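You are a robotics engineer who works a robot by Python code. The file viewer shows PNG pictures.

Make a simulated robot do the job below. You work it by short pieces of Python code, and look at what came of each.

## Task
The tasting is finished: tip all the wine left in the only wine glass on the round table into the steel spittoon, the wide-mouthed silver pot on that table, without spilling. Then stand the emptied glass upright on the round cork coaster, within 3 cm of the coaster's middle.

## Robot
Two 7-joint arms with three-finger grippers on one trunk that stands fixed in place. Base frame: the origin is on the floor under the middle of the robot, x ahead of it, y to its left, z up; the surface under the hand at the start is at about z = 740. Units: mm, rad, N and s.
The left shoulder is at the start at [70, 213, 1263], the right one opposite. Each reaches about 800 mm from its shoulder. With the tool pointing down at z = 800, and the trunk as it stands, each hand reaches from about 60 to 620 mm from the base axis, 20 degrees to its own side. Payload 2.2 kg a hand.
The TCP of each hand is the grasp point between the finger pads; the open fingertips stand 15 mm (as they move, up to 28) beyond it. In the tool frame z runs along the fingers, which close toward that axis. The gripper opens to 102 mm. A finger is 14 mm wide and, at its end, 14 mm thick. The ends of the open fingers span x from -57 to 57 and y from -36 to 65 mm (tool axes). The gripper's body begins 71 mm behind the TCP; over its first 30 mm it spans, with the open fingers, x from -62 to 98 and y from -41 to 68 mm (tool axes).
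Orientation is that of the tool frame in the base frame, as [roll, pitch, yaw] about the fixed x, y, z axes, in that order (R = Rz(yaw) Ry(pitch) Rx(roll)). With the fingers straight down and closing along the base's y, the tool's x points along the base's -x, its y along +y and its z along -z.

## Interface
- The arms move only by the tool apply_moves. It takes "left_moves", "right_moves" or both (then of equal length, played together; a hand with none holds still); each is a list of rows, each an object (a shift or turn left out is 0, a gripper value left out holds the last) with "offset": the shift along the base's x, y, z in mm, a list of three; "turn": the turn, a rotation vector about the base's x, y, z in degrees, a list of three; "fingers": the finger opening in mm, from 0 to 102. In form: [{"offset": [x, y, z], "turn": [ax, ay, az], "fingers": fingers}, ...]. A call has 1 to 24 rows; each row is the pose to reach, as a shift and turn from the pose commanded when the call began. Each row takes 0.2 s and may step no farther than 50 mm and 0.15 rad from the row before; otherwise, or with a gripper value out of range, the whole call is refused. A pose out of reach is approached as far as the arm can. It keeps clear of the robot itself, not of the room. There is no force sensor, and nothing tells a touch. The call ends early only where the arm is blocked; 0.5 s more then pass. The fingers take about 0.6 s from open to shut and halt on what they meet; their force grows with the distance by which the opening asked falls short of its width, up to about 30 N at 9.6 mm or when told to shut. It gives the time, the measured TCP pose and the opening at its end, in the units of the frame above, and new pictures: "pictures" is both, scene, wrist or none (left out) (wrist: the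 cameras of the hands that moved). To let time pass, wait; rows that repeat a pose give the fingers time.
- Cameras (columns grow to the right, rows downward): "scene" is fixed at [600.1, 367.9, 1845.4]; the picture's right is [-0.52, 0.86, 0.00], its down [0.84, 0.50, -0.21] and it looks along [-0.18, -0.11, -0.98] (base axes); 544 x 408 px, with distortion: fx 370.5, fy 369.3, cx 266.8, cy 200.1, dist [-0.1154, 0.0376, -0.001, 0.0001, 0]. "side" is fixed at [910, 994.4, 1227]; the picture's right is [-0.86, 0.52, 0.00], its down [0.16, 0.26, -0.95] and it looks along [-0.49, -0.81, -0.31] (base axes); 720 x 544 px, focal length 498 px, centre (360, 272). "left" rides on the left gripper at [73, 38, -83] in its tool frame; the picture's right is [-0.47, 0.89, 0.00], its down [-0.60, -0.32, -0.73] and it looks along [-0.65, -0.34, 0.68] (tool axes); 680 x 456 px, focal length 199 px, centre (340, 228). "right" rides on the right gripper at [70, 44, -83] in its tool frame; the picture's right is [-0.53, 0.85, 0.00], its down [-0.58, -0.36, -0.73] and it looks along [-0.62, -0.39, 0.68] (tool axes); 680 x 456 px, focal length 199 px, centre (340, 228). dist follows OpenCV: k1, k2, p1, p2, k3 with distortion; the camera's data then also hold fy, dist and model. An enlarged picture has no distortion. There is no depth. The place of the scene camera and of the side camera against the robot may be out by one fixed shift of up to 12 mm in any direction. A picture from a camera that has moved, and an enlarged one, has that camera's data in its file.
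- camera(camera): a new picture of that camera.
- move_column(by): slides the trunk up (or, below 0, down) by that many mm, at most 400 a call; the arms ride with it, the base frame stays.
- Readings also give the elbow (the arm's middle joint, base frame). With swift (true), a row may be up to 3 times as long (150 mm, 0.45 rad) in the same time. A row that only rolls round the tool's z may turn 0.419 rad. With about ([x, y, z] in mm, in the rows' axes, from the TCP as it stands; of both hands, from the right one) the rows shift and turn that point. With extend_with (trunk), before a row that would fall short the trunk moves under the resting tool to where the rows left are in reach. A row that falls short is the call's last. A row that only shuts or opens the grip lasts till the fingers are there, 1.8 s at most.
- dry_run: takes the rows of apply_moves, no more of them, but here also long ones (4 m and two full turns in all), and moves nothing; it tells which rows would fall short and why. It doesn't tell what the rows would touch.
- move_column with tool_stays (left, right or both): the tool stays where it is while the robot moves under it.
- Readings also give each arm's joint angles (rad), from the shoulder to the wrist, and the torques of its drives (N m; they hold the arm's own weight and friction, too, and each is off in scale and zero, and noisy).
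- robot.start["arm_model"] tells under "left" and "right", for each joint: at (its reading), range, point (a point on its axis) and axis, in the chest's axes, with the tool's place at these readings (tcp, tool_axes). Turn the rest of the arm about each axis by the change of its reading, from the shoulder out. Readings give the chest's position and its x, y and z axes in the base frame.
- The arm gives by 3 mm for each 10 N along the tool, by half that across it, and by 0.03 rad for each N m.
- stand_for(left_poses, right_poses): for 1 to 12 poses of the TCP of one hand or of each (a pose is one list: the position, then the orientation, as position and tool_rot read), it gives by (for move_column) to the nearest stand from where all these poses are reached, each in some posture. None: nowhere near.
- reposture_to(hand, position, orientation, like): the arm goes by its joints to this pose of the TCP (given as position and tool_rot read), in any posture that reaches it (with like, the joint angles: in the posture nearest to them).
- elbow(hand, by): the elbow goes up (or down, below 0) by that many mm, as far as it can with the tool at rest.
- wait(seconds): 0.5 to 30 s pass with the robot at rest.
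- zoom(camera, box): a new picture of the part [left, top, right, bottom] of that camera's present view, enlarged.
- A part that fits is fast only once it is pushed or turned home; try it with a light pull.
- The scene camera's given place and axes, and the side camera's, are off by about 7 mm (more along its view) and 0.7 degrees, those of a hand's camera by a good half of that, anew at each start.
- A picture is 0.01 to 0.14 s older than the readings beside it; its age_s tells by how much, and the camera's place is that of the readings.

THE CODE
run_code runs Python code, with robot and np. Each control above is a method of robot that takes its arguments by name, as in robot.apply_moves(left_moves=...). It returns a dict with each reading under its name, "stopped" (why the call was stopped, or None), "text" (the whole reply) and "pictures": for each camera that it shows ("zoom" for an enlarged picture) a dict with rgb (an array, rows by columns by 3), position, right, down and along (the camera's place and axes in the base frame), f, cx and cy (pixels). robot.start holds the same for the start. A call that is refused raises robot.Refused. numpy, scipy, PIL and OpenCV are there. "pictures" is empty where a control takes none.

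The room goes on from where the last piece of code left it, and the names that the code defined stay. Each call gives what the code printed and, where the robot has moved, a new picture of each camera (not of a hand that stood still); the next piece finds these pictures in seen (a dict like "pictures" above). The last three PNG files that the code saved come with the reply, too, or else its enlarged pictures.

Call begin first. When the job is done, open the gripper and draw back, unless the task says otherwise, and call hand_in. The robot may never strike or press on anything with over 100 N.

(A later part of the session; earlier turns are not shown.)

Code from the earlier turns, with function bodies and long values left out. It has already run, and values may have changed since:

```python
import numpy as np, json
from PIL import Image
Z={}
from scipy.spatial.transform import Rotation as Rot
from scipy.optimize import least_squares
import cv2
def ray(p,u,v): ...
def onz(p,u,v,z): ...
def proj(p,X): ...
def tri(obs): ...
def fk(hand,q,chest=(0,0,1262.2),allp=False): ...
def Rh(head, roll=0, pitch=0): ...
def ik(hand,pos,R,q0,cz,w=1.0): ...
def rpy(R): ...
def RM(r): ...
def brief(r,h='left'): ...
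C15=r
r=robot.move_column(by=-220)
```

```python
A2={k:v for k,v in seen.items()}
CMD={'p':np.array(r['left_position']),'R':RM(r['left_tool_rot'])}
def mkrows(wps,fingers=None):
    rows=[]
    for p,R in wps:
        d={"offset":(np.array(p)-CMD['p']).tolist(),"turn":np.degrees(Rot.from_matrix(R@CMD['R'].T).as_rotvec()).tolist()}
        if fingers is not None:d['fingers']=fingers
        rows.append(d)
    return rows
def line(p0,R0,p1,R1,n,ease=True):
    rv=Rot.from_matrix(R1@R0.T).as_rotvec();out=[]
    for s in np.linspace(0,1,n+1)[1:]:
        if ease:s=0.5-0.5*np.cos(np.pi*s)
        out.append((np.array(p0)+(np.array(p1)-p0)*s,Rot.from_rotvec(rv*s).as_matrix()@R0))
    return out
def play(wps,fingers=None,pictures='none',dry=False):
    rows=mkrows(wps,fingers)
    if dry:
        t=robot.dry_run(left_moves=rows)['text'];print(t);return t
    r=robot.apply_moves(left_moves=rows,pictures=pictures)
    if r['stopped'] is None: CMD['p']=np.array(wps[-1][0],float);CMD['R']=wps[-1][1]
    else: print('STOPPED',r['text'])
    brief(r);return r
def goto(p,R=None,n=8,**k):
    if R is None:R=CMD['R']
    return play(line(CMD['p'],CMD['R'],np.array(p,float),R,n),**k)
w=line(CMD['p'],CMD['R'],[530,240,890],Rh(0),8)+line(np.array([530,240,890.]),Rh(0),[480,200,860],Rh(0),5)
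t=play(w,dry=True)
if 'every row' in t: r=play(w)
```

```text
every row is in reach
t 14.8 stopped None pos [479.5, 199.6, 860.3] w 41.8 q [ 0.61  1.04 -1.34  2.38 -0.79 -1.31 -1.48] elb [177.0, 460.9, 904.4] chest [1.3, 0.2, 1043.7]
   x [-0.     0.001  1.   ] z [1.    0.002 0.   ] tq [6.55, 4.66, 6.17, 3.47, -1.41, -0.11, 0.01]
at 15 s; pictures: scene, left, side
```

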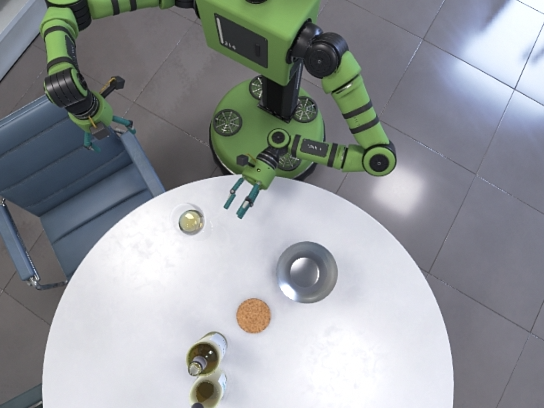

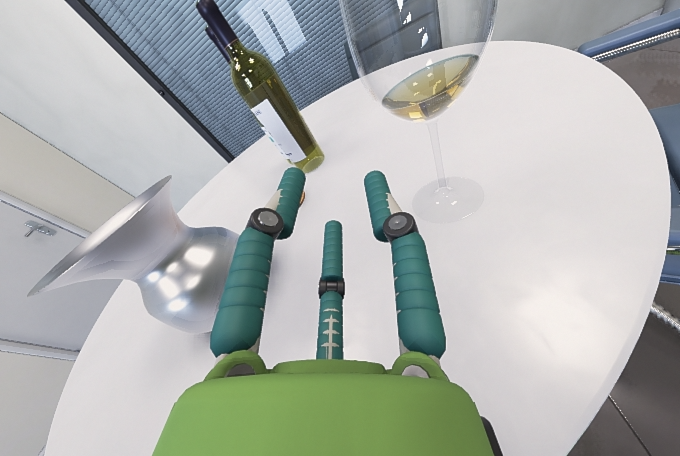

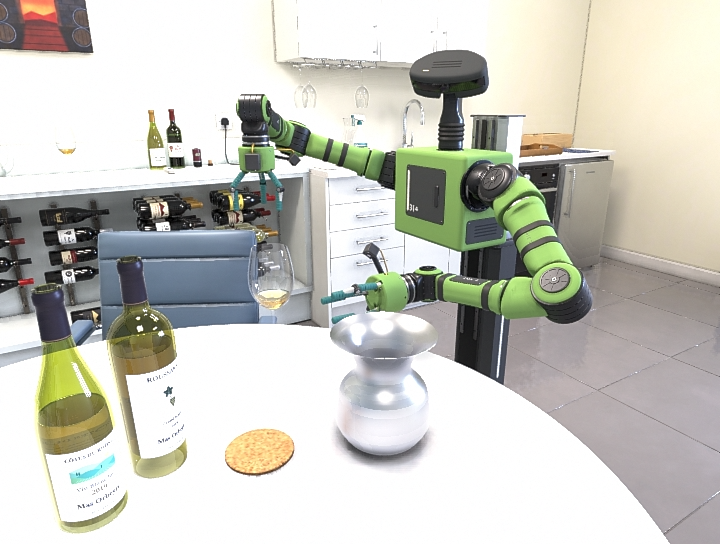

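```python
A3={k:v for k,v in seen.items()};R3=r
Z['l3']=robot.zoom(camera='left',box=[340,90,540,230])['pictures']['zoom']
r=goto([485,113,835],Rh(0),8,pictures='wrist');R4=r
Z['l4']=robot.zoom(camera='left',box=[230,60,470,230])['pictures']['zoom']
```

```text
t 16.9 stopped None pos [483.9, 113.0, 834.0] w 41.8 q [ 0.61  0.7  -1.4   2.23 -0.85 -1.44 -1.61] elb [216.7, 385.1, 843.5] chest [1.3, 0.2, 1043.6]
   x [-0.     0.001  1.   ] z [1. 0. 0.] tq [7.83, 1.81, 5.92, 3.86, -1.4, 0.28, 0.03]
at 17 s; pictures: scene, left, side, 035_zoom.png, 037_zoom.png
```

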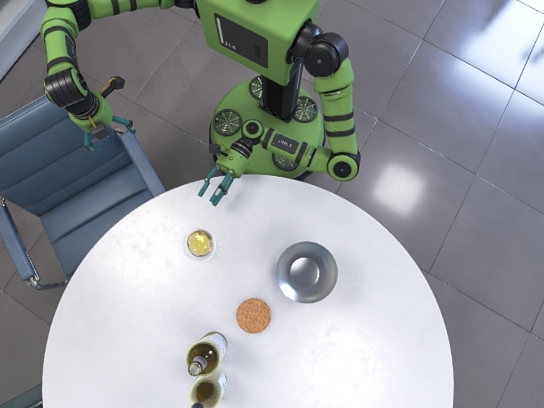

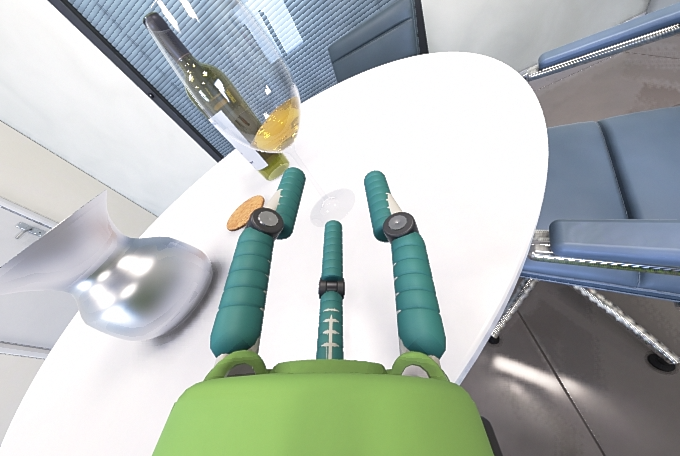

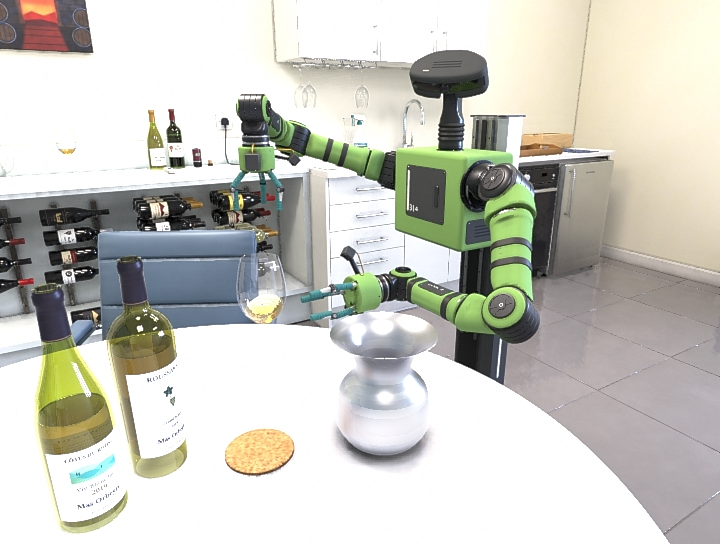

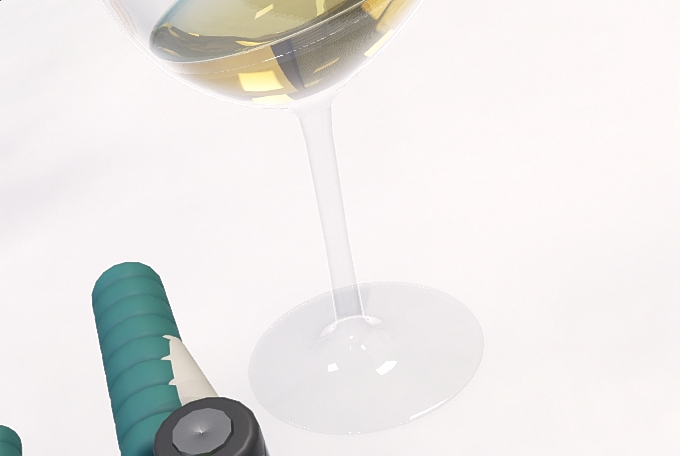

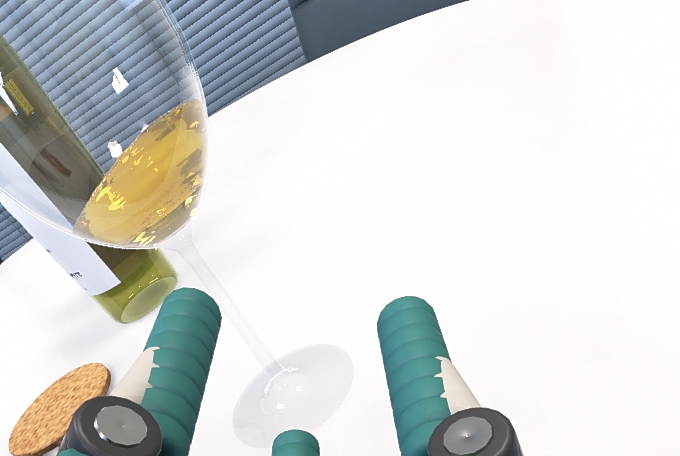

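```python
print(R4['text'])
r=robot.wait(seconds=3);brief(r)
Z['l5']=robot.zoom(camera='left',box=[230,60,470,230])['pictures']['zoom']
Z['s5']=robot.zoom(camera='scene',box=[150,185,250,280])['pictures']['zoom']
Z['d5']=robot.zoom(camera='side',box=[200,240,360,390])['pictures']['zoom']
```

```text
t: 16.9
left_position: [483.9, 113.0, 834.0]
left_tool_rot: [1.266, -1.57, 1.876]
left_width: 41.8
left_joint angles: [0.611, 0.703, -1.403, 2.229, -0.853, -1.445, -1.614]
left_joint torques: [7.83, 1.81, 5.92, 3.86, -1.4, 0.28, 0.03]
left_elbow: [216.7, 385.1, 843.5]
right_position: [503.1, -159.3, 1004.2]
right_tool_rot: [-3.138, 0.002, -2.619]
right_width: 99.6
right_joint angles: [1.909, 0.583, -1.504, 1.473, -1.311, 1.847, -2.731]
right_joint torques: [18.01, -0.2, 5.83, -0.8, 0.25, 0.08, 0.1]
right_elbow: [322.4, -355.6, 1136.0]
left joints allow a turn about the tool's z of: [2.269, -5.585]
trunk travel left (down, up): [-580.0, 360.0]
chest position: [1.3, 0.2, 1043.6]
chest axes: [[1.0, 0.0, 0.0], [0.0, 1.0, 0.0001], [0.0, -0.0001, 1.0]]
t 22.2 stopped None pos [484.0, 112.9, 834.0] w 41.8 q [ 0.61  0.7  -1.4   2.23 -0.85 -1.44 -1.61] elb [216.7, 385.1, 843.5] chest [1.3, 0.2, 1043.6]
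   x [0.    0.001 1.   ] z [ 1.     0.006 -0.   ] tq [8.09, 2.16, 5.99, 4.09, -1.37, 0.18, 0.04]
at 22 s; pictures: scene, left, side, 040_zoom.png, 041_zoom.png, 042_zoom.png
```

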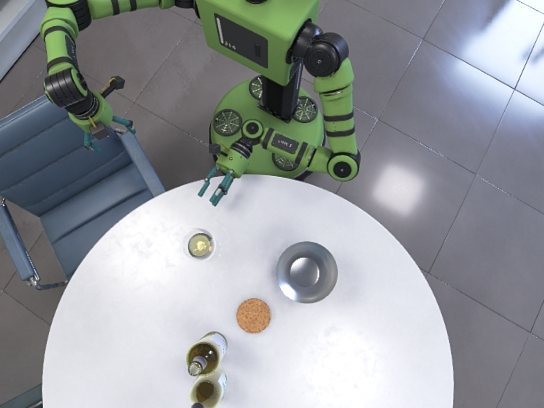

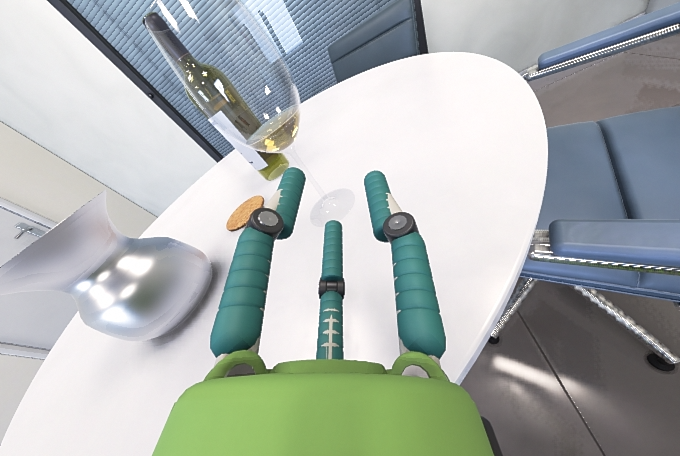

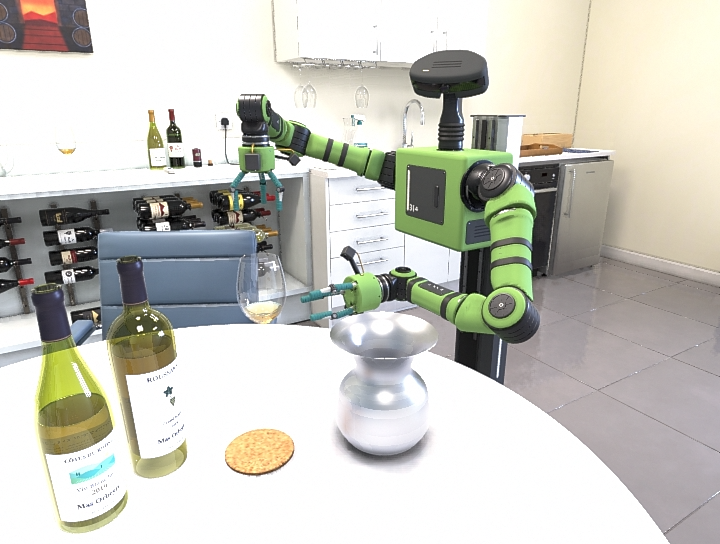

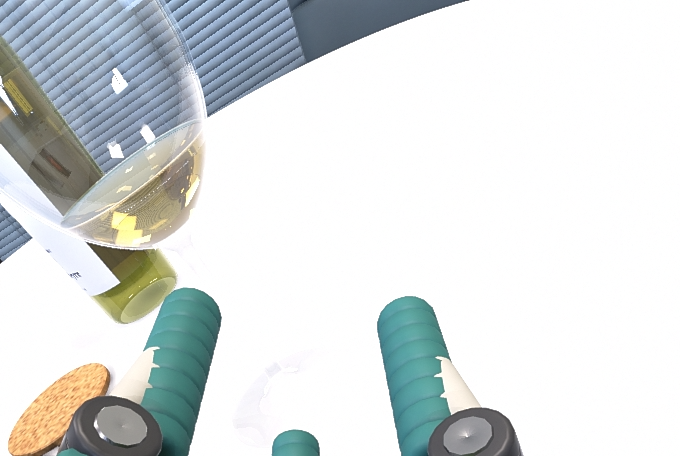

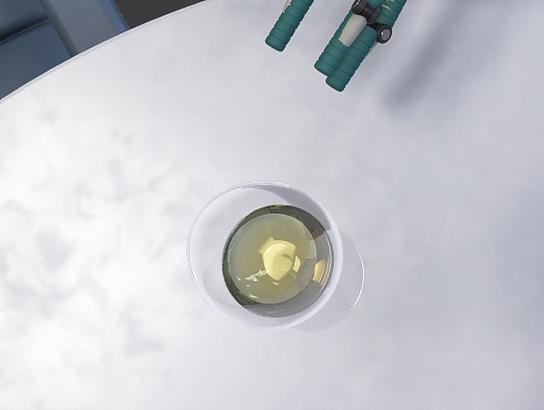

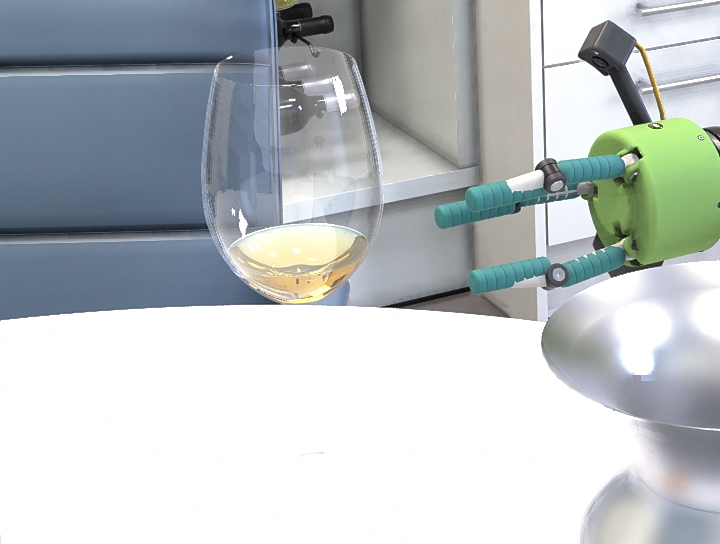

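```python
R5=r
Z['l6']=robot.zoom(camera='left',box=[255,135,435,290])['pictures']['zoom']
Z['r6']=robot.zoom(camera='right',box=[440,110,680,290])['pictures']['zoom']
from scipy import ndimage as ndi
def cork(p,seed):
    a=p['rgb'].astype(int);m=(a[...,0]-a[...,2]>45)&(a[...,0]-a[...,1]>18)
    m=ndi.binary_fill_holes(ndi.binary_closing(m,iterations=2));l,_=ndi.label(m);m=l==l[seed[1],seed[0]]
    c=max(cv2.findContours(m.astype(np.uint8),cv2.RETR_EXTERNAL,cv2.CHAIN_APPROX_NONE)[0],key=len)[:,0,:]
    print(cv2.fitEllipse(c));return c[::max(1,len(c)//14)].astype(float)
CO={'scene_pot':cork(Z['scene_pot'],(147,316)),'l2_coaster':cork(Z['l2_coaster'],(322,228)),'r2_all':cork(Z['r2_all'],(460,335))}
def stretch(p,name,lo=200,hi=255):
    a=np.clip((p['rgb'].astype(float)-lo)/(hi-lo),0,1)*255
    Image.fromarray(a.astype(np.uint8)).save(name)
stretch(Z['l6'],'l6s.png',190);stretch(Z['l4'],'l4s.png',190);Image.fromarray(Z['r6']['rgb']).save('r6.png')
```

```text
((146.15756225585938, 315.8273620605469), (124.1622085571289, 129.99960327148438), 2.0898373126983643)
((321.5702819824219, 228.54840087890625), (213.26919555664062, 227.5774688720703), 21.993093490600586)
((458.284423828125, 334.1109313964844), (96.70658874511719, 193.71485900878906), 57.22325897216797)
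at 22 s; pictures: l6s.png, l4s.png, r6.png
```

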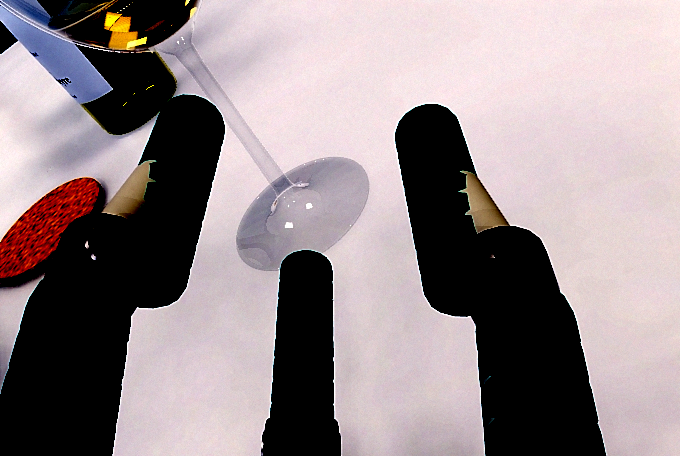

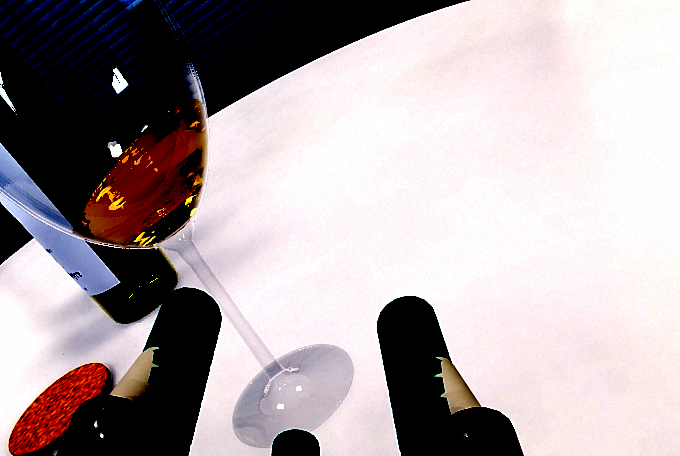

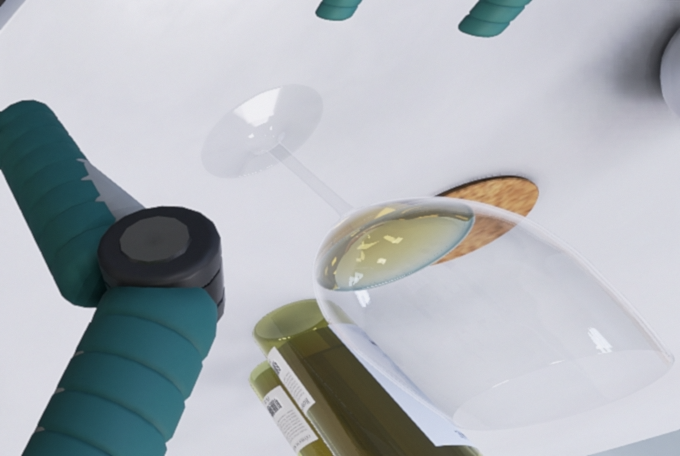

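```python
def camof(k):
    if k.startswith('scene') or k[0]=='s' and k[1].isdigit() or k=='c15_scene': return 'scene'
    if k.startswith('side') or k[0]=='d' or k=='c15_side': return 'side'
    if k[0]=='l' or k=='c15_left': return 'left'
    return 'right'
def corr(p,c):
    B=np.c_[p['right'],p['down'],p['along']];B2=B@Rot.from_rotvec(c[3:]).as_matrix()
    q=dict(p);q['position']=p['position']+B@c[:3];q['right'],q['down'],q['along']=B2.T;return q
def rays(p,uv):
    uv=np.array(uv,float);d=p['along']+np.outer((uv[:,0]-p['cx'])/p['f'],p['right'])+np.outer((uv[:,1]-p['cy'])/p['f'],p['down'])
    return p['position'],d/np.linalg.norm(d,axis=1)[:,None]
def circ_res(p,uv,c,rad):
    o,d=rays(p,uv);X=o+d*((c[2]-o[2])/d[:,2])[:,None]
    return np.hypot(X[:,0]-c[0],X[:,1]-c[1])-rad
def line_res(p,uv,a,dirn):
    o,d=rays(p,uv);n=np.cross(d,dirn);n/=np.linalg.norm(n,axis=1)[:,None];return n@(a-o)
def pt_res(p,uv,X):
    o,d=rays(p,[uv]);return np.cross(X-o,d[0])
foot0={'l3':[(248,372),(330,291),(390,282),(450,298),(483,340),(465,385),(410,421),(340,434),(280,420)],
'left_glass':[(308,120),(325,93),(355,85),(392,98),(409,128),(395,153),(365,160),(325,147)],
'r2_all':[(64,168),(80,113),(120,77),(160,67),(192,82),(199,113),(105,208),(75,196)],
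'l2_glass':[(137,285),(160,340),(210,383),(270,398),(312,384),(326,350)],
'right_glass':[(171,180),(190,115),(225,80),(262,70),(300,85),(314,118),(185,225)],
'scene_glass':[(369,232),(360,200),(350,275),(315,291),(275,280)]}
foot1={'l6':[(236,243),(246,212),(270,185),(305,163),(335,157),(360,165),(369,186),(360,213),(335,241),(268,270),(246,263)],
'r6':[(202,157),(213,126),(245,97),(290,84),(315,90),(323,107),(310,134),(255,170),(222,177)],
's5':[(364,277),(359,252),(357,303),(335,325),(310,331)]}
stem0={'l3':[(317,125),(333,215),(347,300)],'left_glass':[(352,150),(343,200)],'r2_all':[(150,155),(170,178)],'side_foot':[(351,205),(353,255),(363,400)]}
stem1={'l6':[(188,57),(215,95),(245,136),(277,180)],'r6':[(285,157),(310,181),(340,206)],'d5':[(312,452)]}
pot={'scene_pot':[(229,157),(341,41),(453,156),(341,270),(262,75),(421,75),(420,237),(262,237)],
'side_pot':[(184,124),(355,54),(531,130),(358,203),(230,79),(480,80),(480,181),(240,180)]}
tips_w=41.8
def fing(Rr,w,ang,z=0):
    R=RM(Rr['left_tool_rot']);rr=w/2+7
    return np.array(Rr['left_position'])+R@np.array([rr*np.cos(np.radians(ang)),rr*np.sin(np.radians(ang)),z]),R[:,2]
def edges(p,rows,ucs):
    a=p['rgb'].astype(int);m=(a.sum(2)<500);out=[]
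    for v,uc in zip(rows,ucs):
        l=uc
        while m[v,l-1]:l-=1
        rr=uc
        while m[v,rr+1]:rr+=1
        out.append(((l-.5,v),(rr+.5,v)))
    return out
F6={-30:edges(Z['l6'],[125,135,145],[190,187,184]),90:edges(Z['l6'],[135,145,155],[428,430,432]),210:edges(Z['l6'],[290,320,350,380],[305]*4)}
F15={-30:edges(Z['c15_left'],[215,225],[284,283]),90:edges(Z['c15_left'],[222,232],[371,372])}
print(F6)
names=['scene','side','left','right']
def res(x,show=False):
    C={n:x[6*i:6*i+6] for i,n in enumerate(names)};y=x[24:]
    g0=y[0:2];g1=y[2:4];zf,rf=y[4:6];co=y[6:9];rc=y[9];po=y[10:13];rp=y[13];dw=y[14];rfi=y[15];zt=y[16]
    P=lambda k:corr(Z[k],C[camof(k)]);out={}
    for k,v in foot0.items():out['f0'+k]=circ_res(P(k),v,np.r_[g0,zf],rf)/1.5
    for k,v in foot1.items():out['f1'+k]=circ_res(P(k),v,np.r_[g1,zf],rf)/1.5
    for k,v in stem0.items():out['s0'+k]=line_res(P(k),v,np.r_[g0,800],[0,0,1])
    for k,v in stem1.items():out['s1'+k]=line_res(P(k),v,np.r_[g1,800],[0,0,1])
    for k,v in CO.items():out['co'+k]=circ_res(P(k),v,co,rc)/2
    for k,v in pot.items():out['po'+k]=circ_res(P(k),v,po,rp)/1.5
    for ang,E_ in F6.items():
        a,d=fing(R5,41.8+dw,ang)
        out['fi%d'%ang]=(np.abs(line_res(P('l6'),[e for p_ in E_ for e in p_],a,d))-rfi)/0.5
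    for k,Rr,w_,L in [('c15_side',C15,12.8,{-30:(131,212),90:(103,259),210:(136,304)}),('c15_scene',C15,12.8,{-30:(203,374),90:(163,352)}),('d5',R5,41.8,{-30:(472,199),90:(439,217),210:(475,282)}),('s5',R5,41.8,{-30:(335,85),90:(274,45)})]:
        for ang,uv in L.items(): out['tip'+k+str(ang)]=pt_res(P(k),uv,fing(Rr,w_+dw,ang,zt)[0])/1.5
    for n in names:
        s=(5,0.009) if n in('scene','side') else (2.5,0.005)
        out['pr'+n]=np.r_[C[n][:3]/s[0],C[n][3:]/s[1]]
    out['misc']=np.array([(dw-1)/1.5,(rfi-7)/0.5,(zt-26)/2])
    if show:
        for k,v in out.items():print(k,np.round(np.sqrt(np.mean(v**2)),2),end='; ')
    return np.concatenate(list(out.values()))
x0=np.r_[np.zeros(24),580,113,620,168,745,40,713,387,747,50,534,441,914,80,1,7,26]
sol=least_squares(res,x0,x_scale=np.r_[[1,1,1,.002,.002,.002]*4,np.ones(17)],loss='soft_l1');res(sol.x,True)
print();print(sol.x[:24].reshape(4,6).round(4));print(sol.x[24:].round(1))
CC={n:sol.x[6*i:6*i+6] for i,n in enumerate(names)}
print(np.sqrt(np.diag(np.linalg.inv(sol.jac.T@sol.jac)))[24:].round(1))
```

```text
{-30: [((154.5, 125), (224.5, 125)), ((150.5, 135), (223.5, 135)), ((146.5, 145), (221.5, 145))], 90: [((394.5, 135), (462.5, 135)), ((395.5, 145), (466.5, 145)), ((397.5, 155), (469.5, 155))], 210: [((278.5, 290), (332.5, 290)), ((276.5, 320), (332.5, 320)), ((274.5, 350), (332.5, 350)), ((272.5, 380), (332.5, 380))]}
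f0l3 0.19; f0left_glass 0.45; f0r2_all 0.52; f0l2_glass 0.41; f0right_glass 0.43; f0scene_glass 0.58; f1l6 0.19; f1r6 0.88; f1s5 0.25; s0l3 0.29; s0left_glass 1.02; s0r2_all 1.03; s0side_foot 0.19; s1l6 0.24; s1r6 0.63; s1d5 0.45; coscene_pot 0.15; col2_coaster 0.17; cor2_all 0.2; poscene_pot 0.5; poside_pot 0.64; fi-30 0.18; fi90 0.21; fi210 0.23; tipc15_side-30 0.07; tipc15_side90 0.13; tipc15_side210 0.2; tipc15_scene-30 0.53; tipc15_scene90 0.23; tipd5-30 0.1; tipd590 0.25; tipd5210 0.08; tips5-30 4.05; tips590 0.48; prscene 0.73; prside 0.88; prleft 0.84; prright 0.89; misc 0.63; 
[[-6.4732  4.1851 -3.2318 -0.0022 -0.0025 -0.0045]
 [-3.2101  6.2179  7.1185 -0.0064 -0.0021  0.0025]
 [ 3.8329 -2.9449 -0.6056  0.0015  0.0028 -0.001 ]
 [ 2.5757  1.9358 -4.0882 -0.0021 -0.0003  0.0023]]
[587.2 114.8 627.  170.8 743.   37.8 719.  385.6 752.1  49.1 542.2 441.4 908.7  77.3   2.6   7.   26.3]
[1.  0.6 1.2 0.7 1.2 0.3 1.6 1.2 2.7 0.4 1.6 1.5 2.2 0.6 0.8 0.1 1.2]
at 22 s; pictures: none, as the robot has not moved
```

```python
def prof(k,uv,g):
    p=corr(Z[k],CC[camof(k)]);o,d=rays(p,uv);out=[]
    for di in d:
        t=((g-o[:2])@di[:2])/(di[:2]@di[:2]);X=o+t*di;out.append((round(float(np.hypot(*(X[:2]-g))),1),round(float(X[2]),1)))
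    return out
g0=sol.x[24:26];g1=sol.x[26:28]
print('left',prof('side_glass',[(252,85),(243,135),(237,210),(244,262),(264,307),(300,343),(335,361),(342,372),(346,420)],g0))
print('right',prof('side_glass',[(415,76),(433,140),(447,210),(443,260),(424,305),(390,343),(368,360),(361,372),(364,420)],g0))
print('wine',prof('side_glass',[(265,302),(428,290)],g0))
print('stem l3',prof('l3',[(290,110),(301,125),(309,165),(320,220),(332,290),(337,320),(334,100),(331,125),(336,165),(346,215),(359,285),(365,315)],g0))
print('r6',prof('r6',[(675,362),(450,422),(345,211),(278,150)],g1))
```

```text
left [(33.7, 966.3), (38.9, 944.9), (43.7, 912.2), (42.5, 888.7), (35.6, 867.4), (21.5, 849.3), (7.1, 839.5), (4.4, 834.1), (3.9, 811.1)]
right [(33.7, 966.5), (39.9, 938.1), (44.5, 906.4), (41.7, 883.6), (32.6, 863.1), (17.1, 846.2), (7.2, 838.8), (3.8, 833.4), (3.9, 810.5)]
wine [(35.0, 869.6), (34.6, 870.0)]
stem l3 [(5.6, 839.6), (3.6, 834.3), (3.5, 821.8), (3.3, 802.6), (3.6, 774.5), (3.8, 760.8), (5.2, 837.9), (3.6, 831.3), (3.3, 819.1), (3.8, 801.7), (4.4, 773.9), (4.9, 760.3)]
r6 [(31.5, 972.6), (35.2, 968.0), (0.8, 836.1), (0.3, 765.9)]
at 22 s; pictures: none, as the robot has not moved
```

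```python
PIT=5
RG=Rh(0,0,PIT);print(RG[:,2])
r=goto([520,175,820],RG,8,fingers=33)
r=goto([575,175,813],RG,8,pictures='wrist');R7=r
Z['l7']=robot.zoom(camera='left',box=[235,110,435,290])['pictures']['zoom']
Z['d7']=robot.zoom(camera='side',box=[220,250,400,390])['pictures']['zoom']
def overlay(k,g,name,dz=0,lo=150):
    p=corr(Z[k],CC[camof(k)]);a=(np.clip((p['rgb'].astype(float)-lo)/(255-lo),0,1)*255).astype(np.uint8).copy()
    th=np.linspace(0,2*np.pi,40)
    for X in [np.c_[g[0]+37.8*np.cos(th),g[1]+37.8*np.sin(th),743+dz+0*th],np.array([[g[0],g[1],z+dz] for z in np.arange(760,841,5)])]:
        for u,v in proj(p,X): cv2.circle(a,(int(round(u)),int(round(v))),1,(255,0,0),-1)
    Image.fromarray(a).save(name)
overlay('l7',g1,'o7.png');Image.fromarray(Z['d7']['rgb']).save('d7.png')
```

```text
[ 0.9961947   0.         -0.08715574]
t 24.3 stopped None pos [519.2, 175.1, 819.9] w 30.7 q [ 0.65  0.89 -1.33  2.2  -0.68 -1.26 -1.52] elb [201.6, 431.9, 879.4] chest [1.3, 0.2, 1043.6]
   x [ 0.088 -0.001  0.996] z [ 0.996 -0.    -0.088] tq [9.05, 4.41, 7.06, 3.43, -1.21, 0.15, 0.08]
t 26.4 stopped None pos [575.6, 175.0, 812.4] w 30.7 q [ 0.74  0.82 -1.32  2.   -0.61 -1.14 -1.48] elb [226.4, 417.9, 879.1] chest [-0.0, 0.9, 1043.4]
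   x [ 0.087 -0.001  0.996] z [ 0.996  0.001 -0.087] tq [10.68, 3.32, 7.51, 3.21, -1.21, 0.04, 0.02]
at 26 s; pictures: scene, left, side, o7.png, d7.png
```

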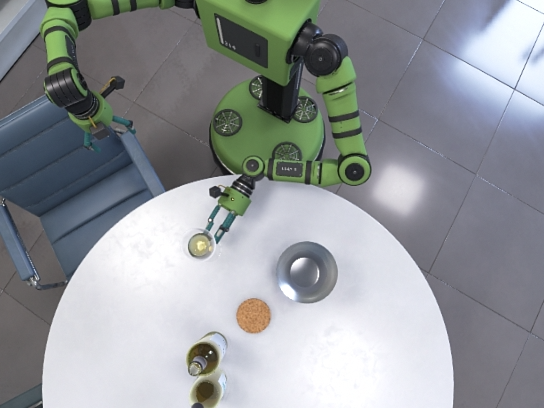

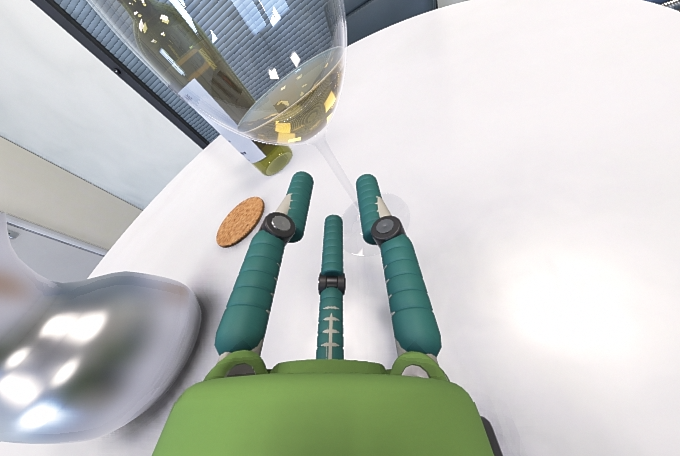

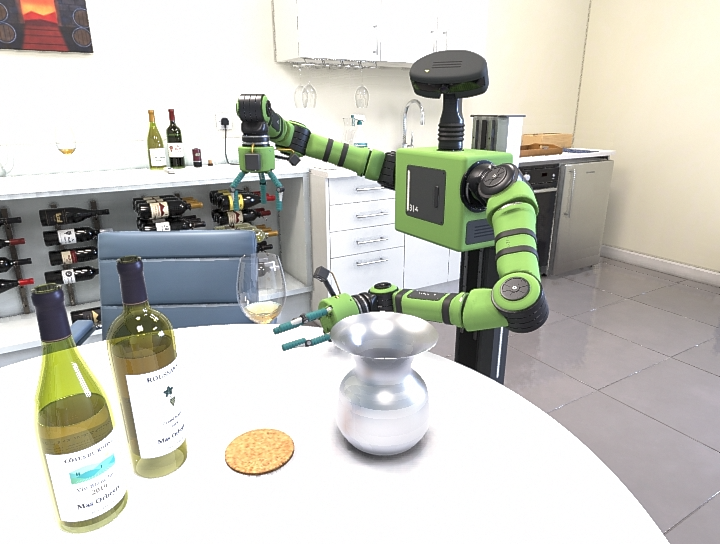

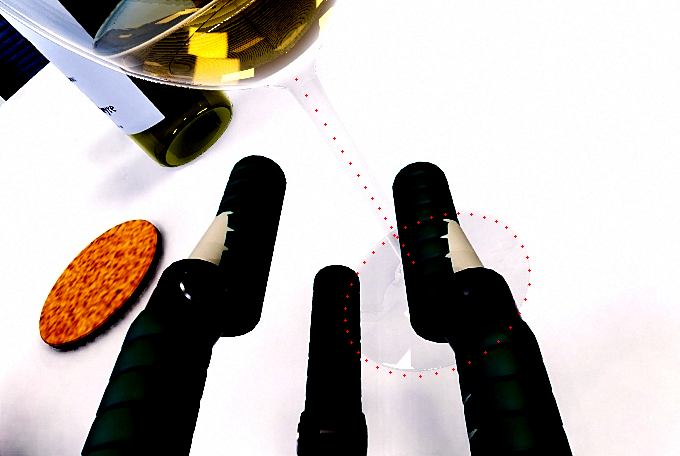

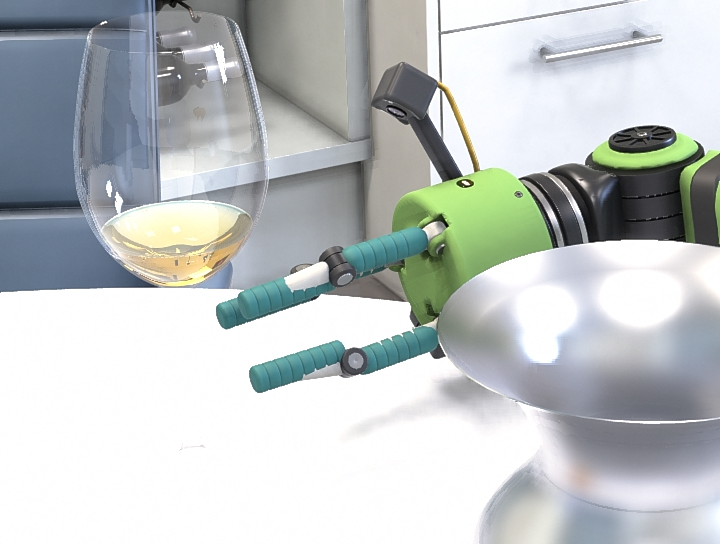

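```python
r=goto([627,175.5,812],RG,10,pictures='wrist');R8=r
Z['l8']=robot.zoom(camera='left',box=[235,110,455,310])['pictures']['zoom']
Z['d8']=robot.zoom(camera='side',box=[210,250,390,390])['pictures']['zoom']
Z['r8']=robot.zoom(camera='right',box=[470,100,640,230])['pictures']['zoom']
overlay('l8',g1,'o8.png',lo=100);Image.fromarray(Z['d8']['rgb']).save('d8.png');overlay('r8',g1,'r8.png',lo=0)
```

```text
t 28.9 stopped None pos [627.0, 176.4, 811.3] w 30.7 q [ 0.8   0.74 -1.29  1.8  -0.57 -1.01 -1.48] elb [247.6, 395.1, 883.4] chest [-0.0, 0.9, 1043.4]
   x [ 0.087 -0.001  0.996] z [ 0.996 -0.001 -0.087] tq [12.32, 3.03, 7.79, 2.99, -1.14, 0.0, 0.03]
at 29 s; pictures: scene, left, side, o8.png, d8.png, r8.png
```

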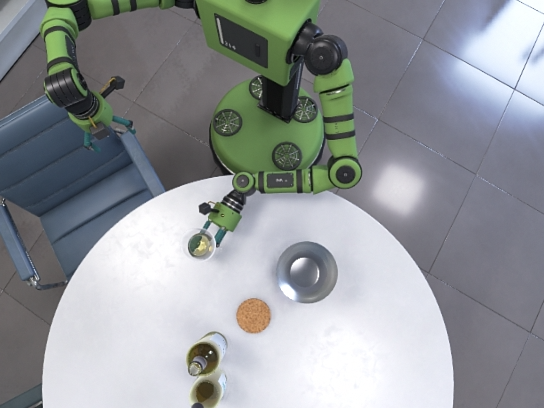

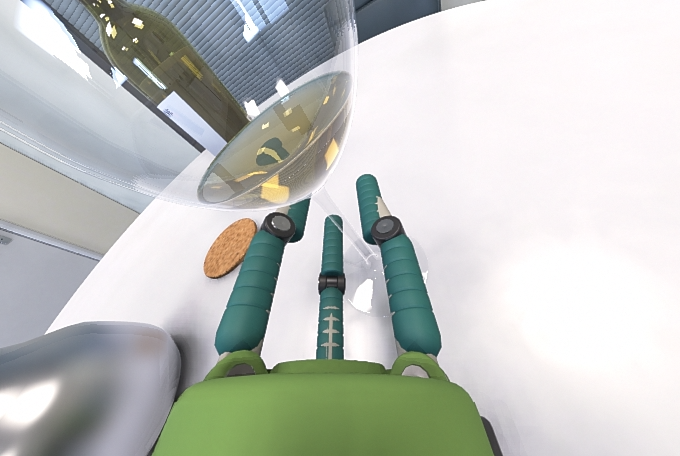

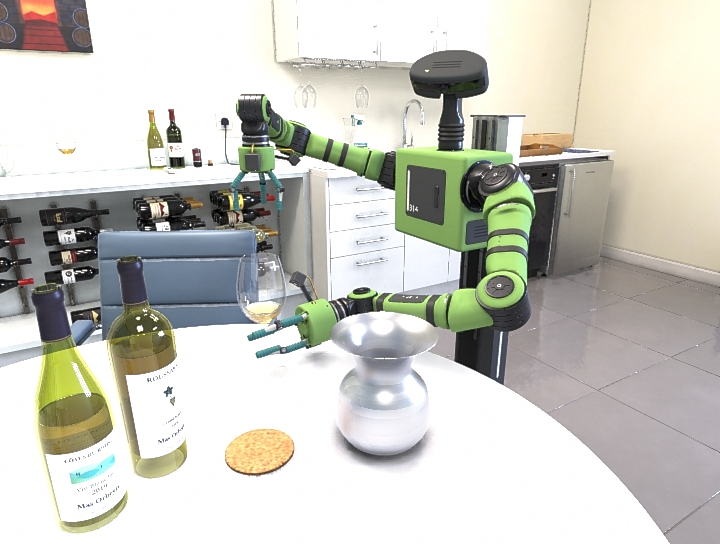

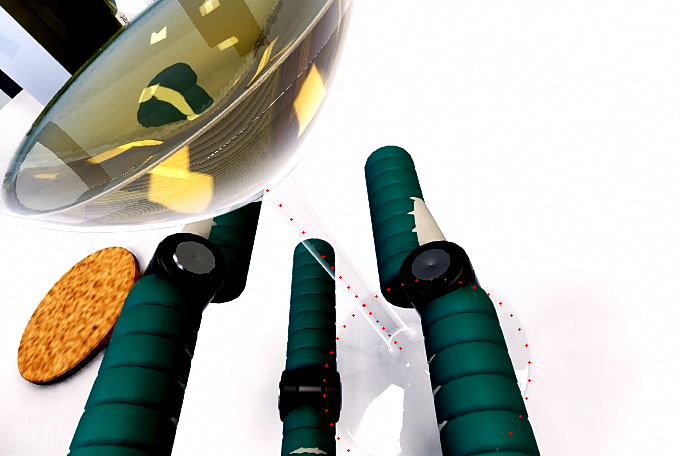

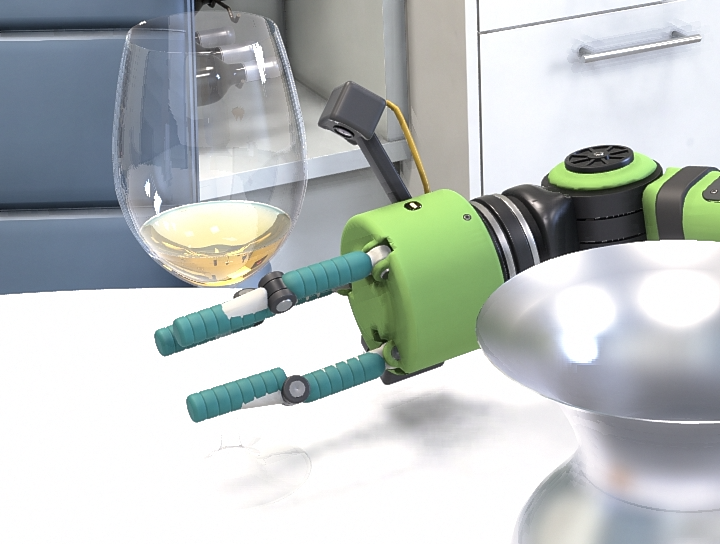

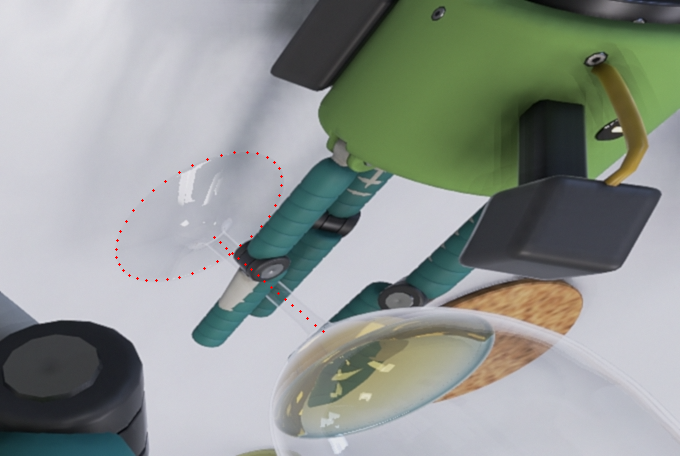

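```python
r=goto([627,174,812],RG,3,fingers=24)
rows=[{"fingers":f} for f in (20,17,13.5,10)]
r=robot.apply_moves(left_moves=rows,pictures='wrist');brief(r)
r=robot.apply_moves(left_moves=[{"fingers":5},{"fingers":0},{"fingers":0}],pictures='wrist');brief(r);R9=r
Z['l9']=robot.zoom(camera='left',box=[235,110,455,330])['pictures']['zoom']
Z['d9']=robot.zoom(camera='side',box=[210,250,390,390])['pictures']['zoom']
Z['r9']=robot.zoom(camera='right',box=[470,100,640,230])['pictures']['zoom']
overlay('l9',g1,'o8.png',lo=100);Image.fromarray(Z['d9']['rgb']).save('d8.png');overlay('r9',g1,'r8.png',lo=0)
```

```text
t 30.1 stopped None pos [626.9, 174.8, 812.3] w 21.9 q [ 0.8   0.74 -1.29  1.8  -0.57 -1.02 -1.48] elb [250.4, 395.6, 882.9] chest [-0.0, 0.9, 1043.4]
   x [ 0.087 -0.001  0.996] z [ 0.996 -0.001 -0.087] tq [11.85, 2.66, 7.76, 3.17, -1.13, -0.1, 0.01]
t 31.3 stopped None pos [626.9, 174.7, 812.4] w 11.5 q [ 0.8   0.74 -1.29  1.8  -0.57 -1.02 -1.48] elb [250.4, 395.6, 882.9] chest [-0.0, 0.9, 1043.4]
   x [ 0.088 -0.001  0.996] z [ 0.996  0.002 -0.088] tq [12.05, 3.34, 7.66, 3.01, -1.1, 0.07, 0.04]
t 32.3 stopped None pos [626.9, 174.6, 812.4] w 10.8 q [ 0.8   0.74 -1.29  1.8  -0.57 -1.02 -1.48] elb [250.4, 395.6, 882.9] chest [-0.0, 0.8, 1043.4]
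   x [ 0.088 -0.001  0.996] z [ 0.996  0.001 -0.088] tq [12.0, 2.91, 7.85, 2.78, -1.14, -0.17, 0.02]
at 32 s; pictures: scene, left, side, o8.png, d8.png, r8.png
```

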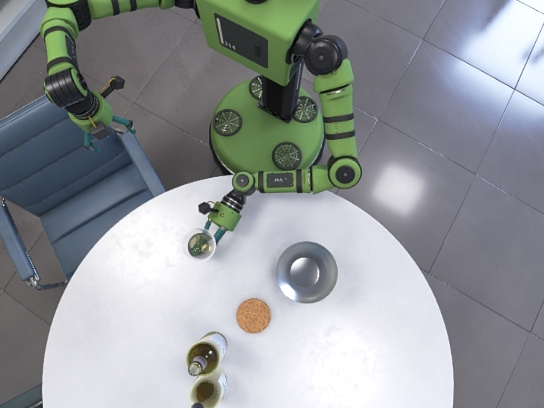

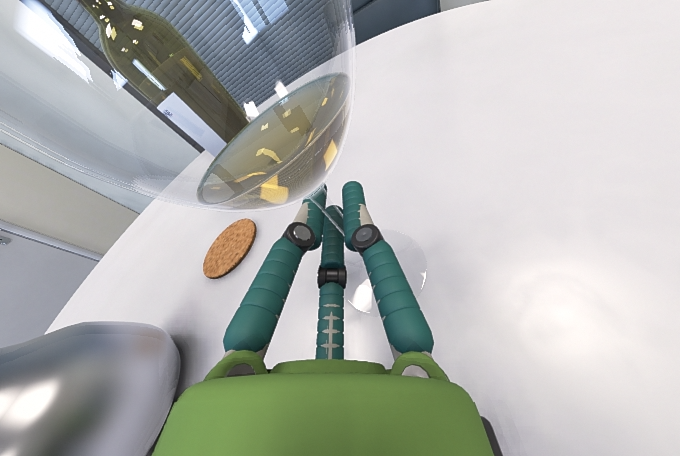

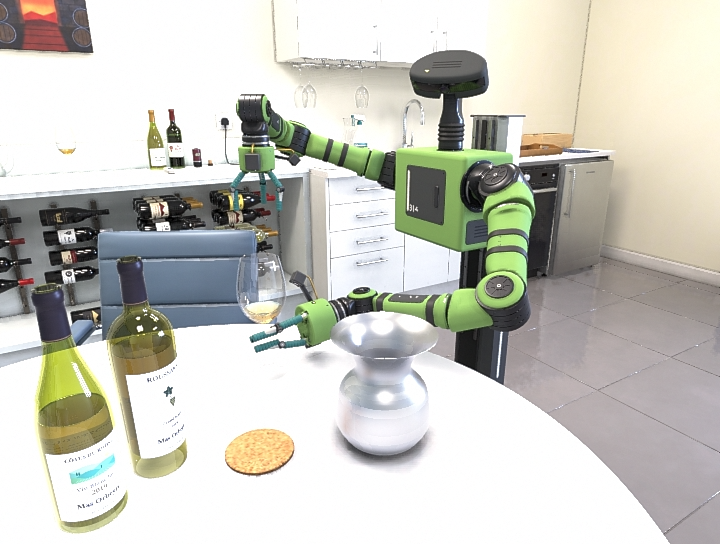

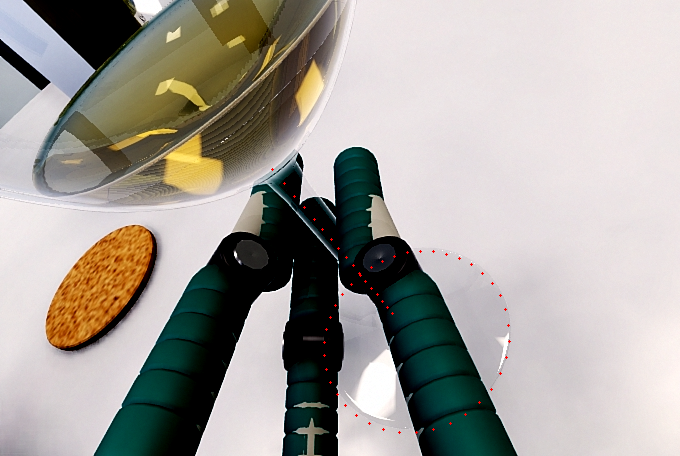

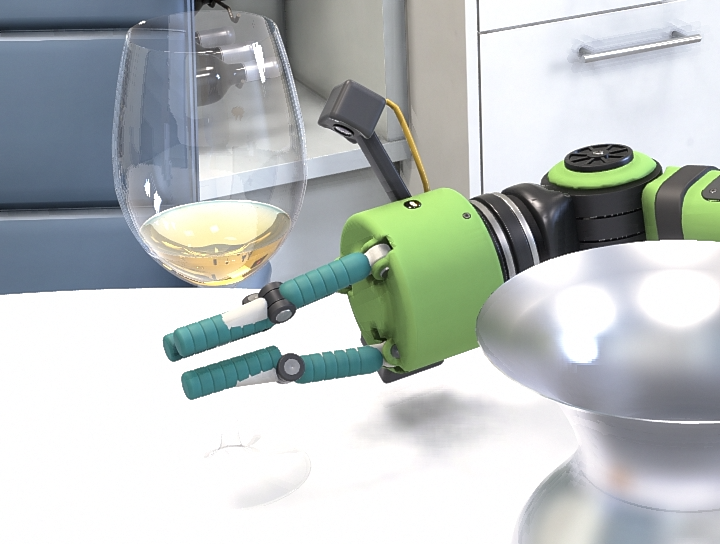

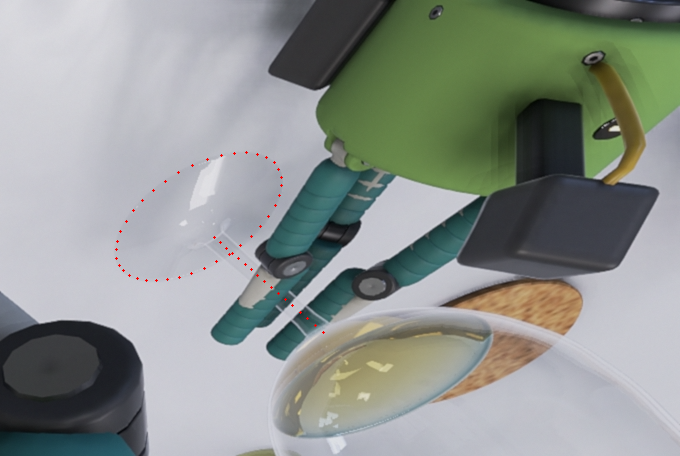

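```python
ref=r['pictures']['left']
r=goto([627,174,860],RG,10,pictures='wrist')
Z['l10']=robot.zoom(camera='left',box=[235,110,455,330])['pictures']['zoom']
overlay('l10',g1,'o8.png',dz=48,lo=100)
```

```text
t 34.8 stopped None pos [625.3, 174.4, 859.5] w 10.8 q [ 0.88  0.77 -1.26  1.91 -0.43 -1.06 -1.59] elb [255.2, 404.0, 901.5] chest [0.3, 1.0, 1043.4]
   x [ 0.087 -0.     0.996] z [ 0.996  0.002 -0.087] tq [13.82, 3.34, 9.05, 3.29, -1.52, 0.08, 0.0]
at 35 s; pictures: scene, left, side, o8.png
```

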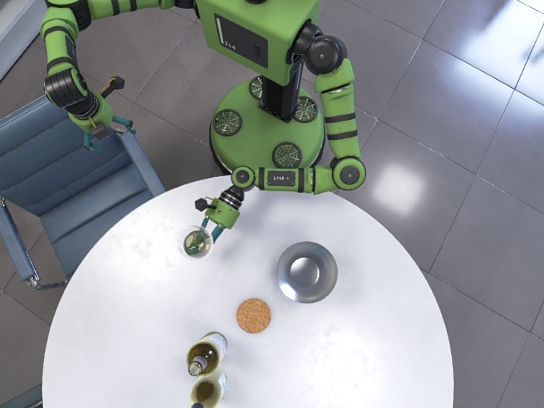

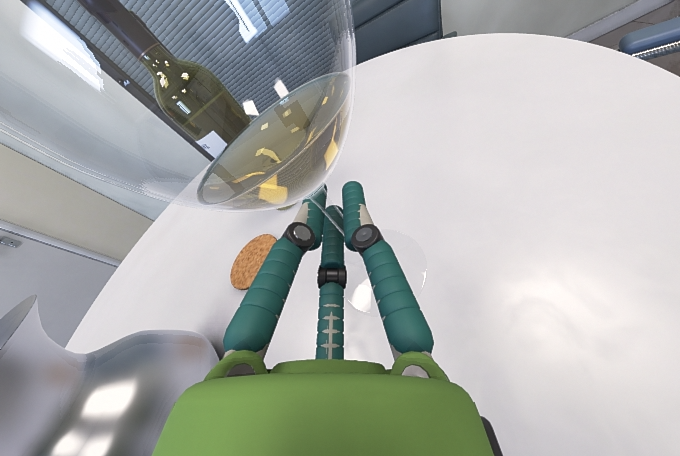

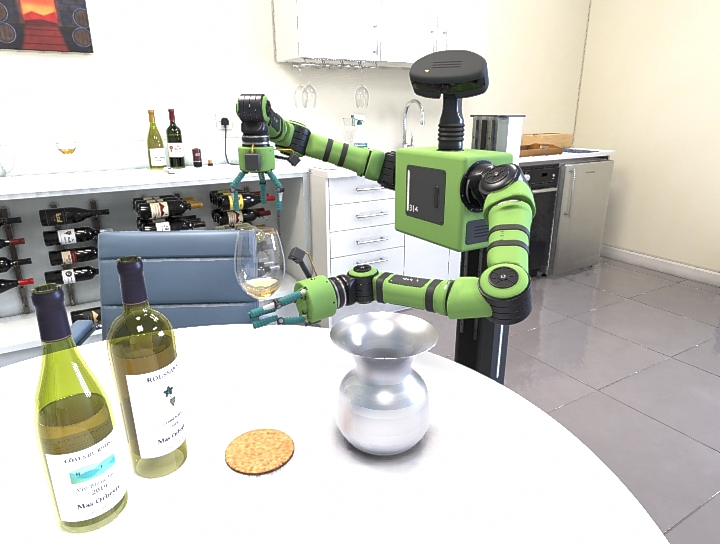

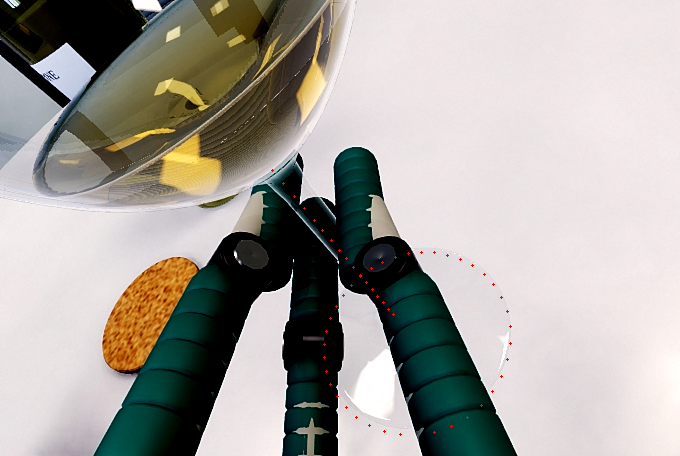

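```python
POT=np.array([542.,441.,909.]);H=40
PROF=np.array([(37.8,741),(37.8,744),(4,760),(3.7,800),(3.8,833),(7,839),(21.5,849),(35,867),(42.3,887),(44.4,908),(40,938),(33.7,967)])
PROF[:,1]-=812.4
ss=np.linspace(0,len(PROF)-1,60);PF=np.c_[np.interp(ss,np.arange(len(PROF)),PROF[:,0]),np.interp(ss,np.arange(len(PROF)),PROF[:,1])]
th=np.linspace(0,2*np.pi,48,endpoint=False)
GP=np.array([[a*np.cos(t),-3.5+a*np.sin(t),z] for a,z in PF for t in th])
LIP=np.array([0,30.2,154.6])
def Rg(h,t): return (Rot.from_euler('z',h,degrees=True)*Rot.from_euler('x',-t,degrees=True)).as_matrix()
def pour(t,back=None,cl=15):
    if back is None: back=np.interp(t,[60,95,125],[16,14,5])
    G=Rg(H,t);L=np.array([-np.sin(np.radians(H)),np.cos(np.radians(H)),0])
    p=POT-back*L-G@LIP;X=p+GP@G.T
    m=np.hypot(X[:,0]-POT[0],X[:,1]-POT[1])<77+20
    p[2]+=POT[2]+cl-X[m,2].min()
    return p,G@RG
q=np.array(r['left_joint angles'])
for t in (45,55,65,75,85,95,105,115,125,130):
    p,R=pour(t);q,e=ik('left',p,R,q,1043);print(t,p.round(),'lip',(p+Rg(H,t)@LIP).round(),q.round(2),round(e,1))
w=line(CMD['p'],CMD['R'],[635,200,960],Rg(10,0)@RG,10)+line(np.array([635,200,960.]),Rg(10,0)@RG,[655,305,970],Rg(H,0)@RG,14)
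t=play(w,dry=True)
if 'every row' in t: r=play(w)
```

```text
45 [636. 329. 909.] lip [552. 429. 997.] [ 0.78  0.68 -0.88  1.77 -0.48 -1.47 -1.  ] 0.0
55 [645. 318. 918.] lip [552. 429. 982.] [ 0.78  0.63 -0.84  1.74 -0.51 -1.44 -0.87] 0.0
65 [650. 312. 929.] lip [552. 429. 967.] [ 0.78  0.59 -0.8   1.73 -0.53 -1.42 -0.74] 0.0
75 [653. 309. 942.] lip [552. 429. 953.] [ 0.77  0.56 -0.75  1.73 -0.55 -1.41 -0.62] 0.0
85 [652. 310. 956.] lip [551. 430. 940.] [ 0.76  0.54 -0.7   1.75 -0.57 -1.39 -0.5 ] 0.0
95 [648. 314. 973.] lip [551. 430. 929.] [ 0.75  0.53 -0.64  1.78 -0.58 -1.38 -0.39] 0.0
105 [640. 324. 993.] lip [549. 433. 924.] [ 0.73  0.53 -0.57  1.83 -0.57 -1.37 -0.29] 0.0
115 [ 629.  337. 1017.] lip [547. 435. 924.] [ 0.72  0.53 -0.49  1.89 -0.55 -1.37 -0.2 ] 0.0
125 [ 615.  353. 1037.] lip [545. 437. 924.] [ 0.7   0.53 -0.4   1.95 -0.53 -1.37 -0.11] 0.0
130 [ 609.  361. 1047.] lip [545. 437. 924.] [ 0.69  0.53 -0.35  1.98 -0.51 -1.37 -0.07] 0.0
every row is in reach
t 39.9 stopped None pos [654.0, 304.8, 969.5] w 10.8 q [ 1.13  0.65 -1.13  1.7  -0.26 -1.65 -1.76] elb [310.0, 374.2, 942.0] chest [1.3, -0.0, 1042.2]
   x [0.063 0.053 0.997] z [ 0.766  0.637 -0.083] tq [15.79, 2.87, 8.05, 2.14, -1.93, 0.4, 0.09]
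at 40 s; pictures: scene, left, side
```

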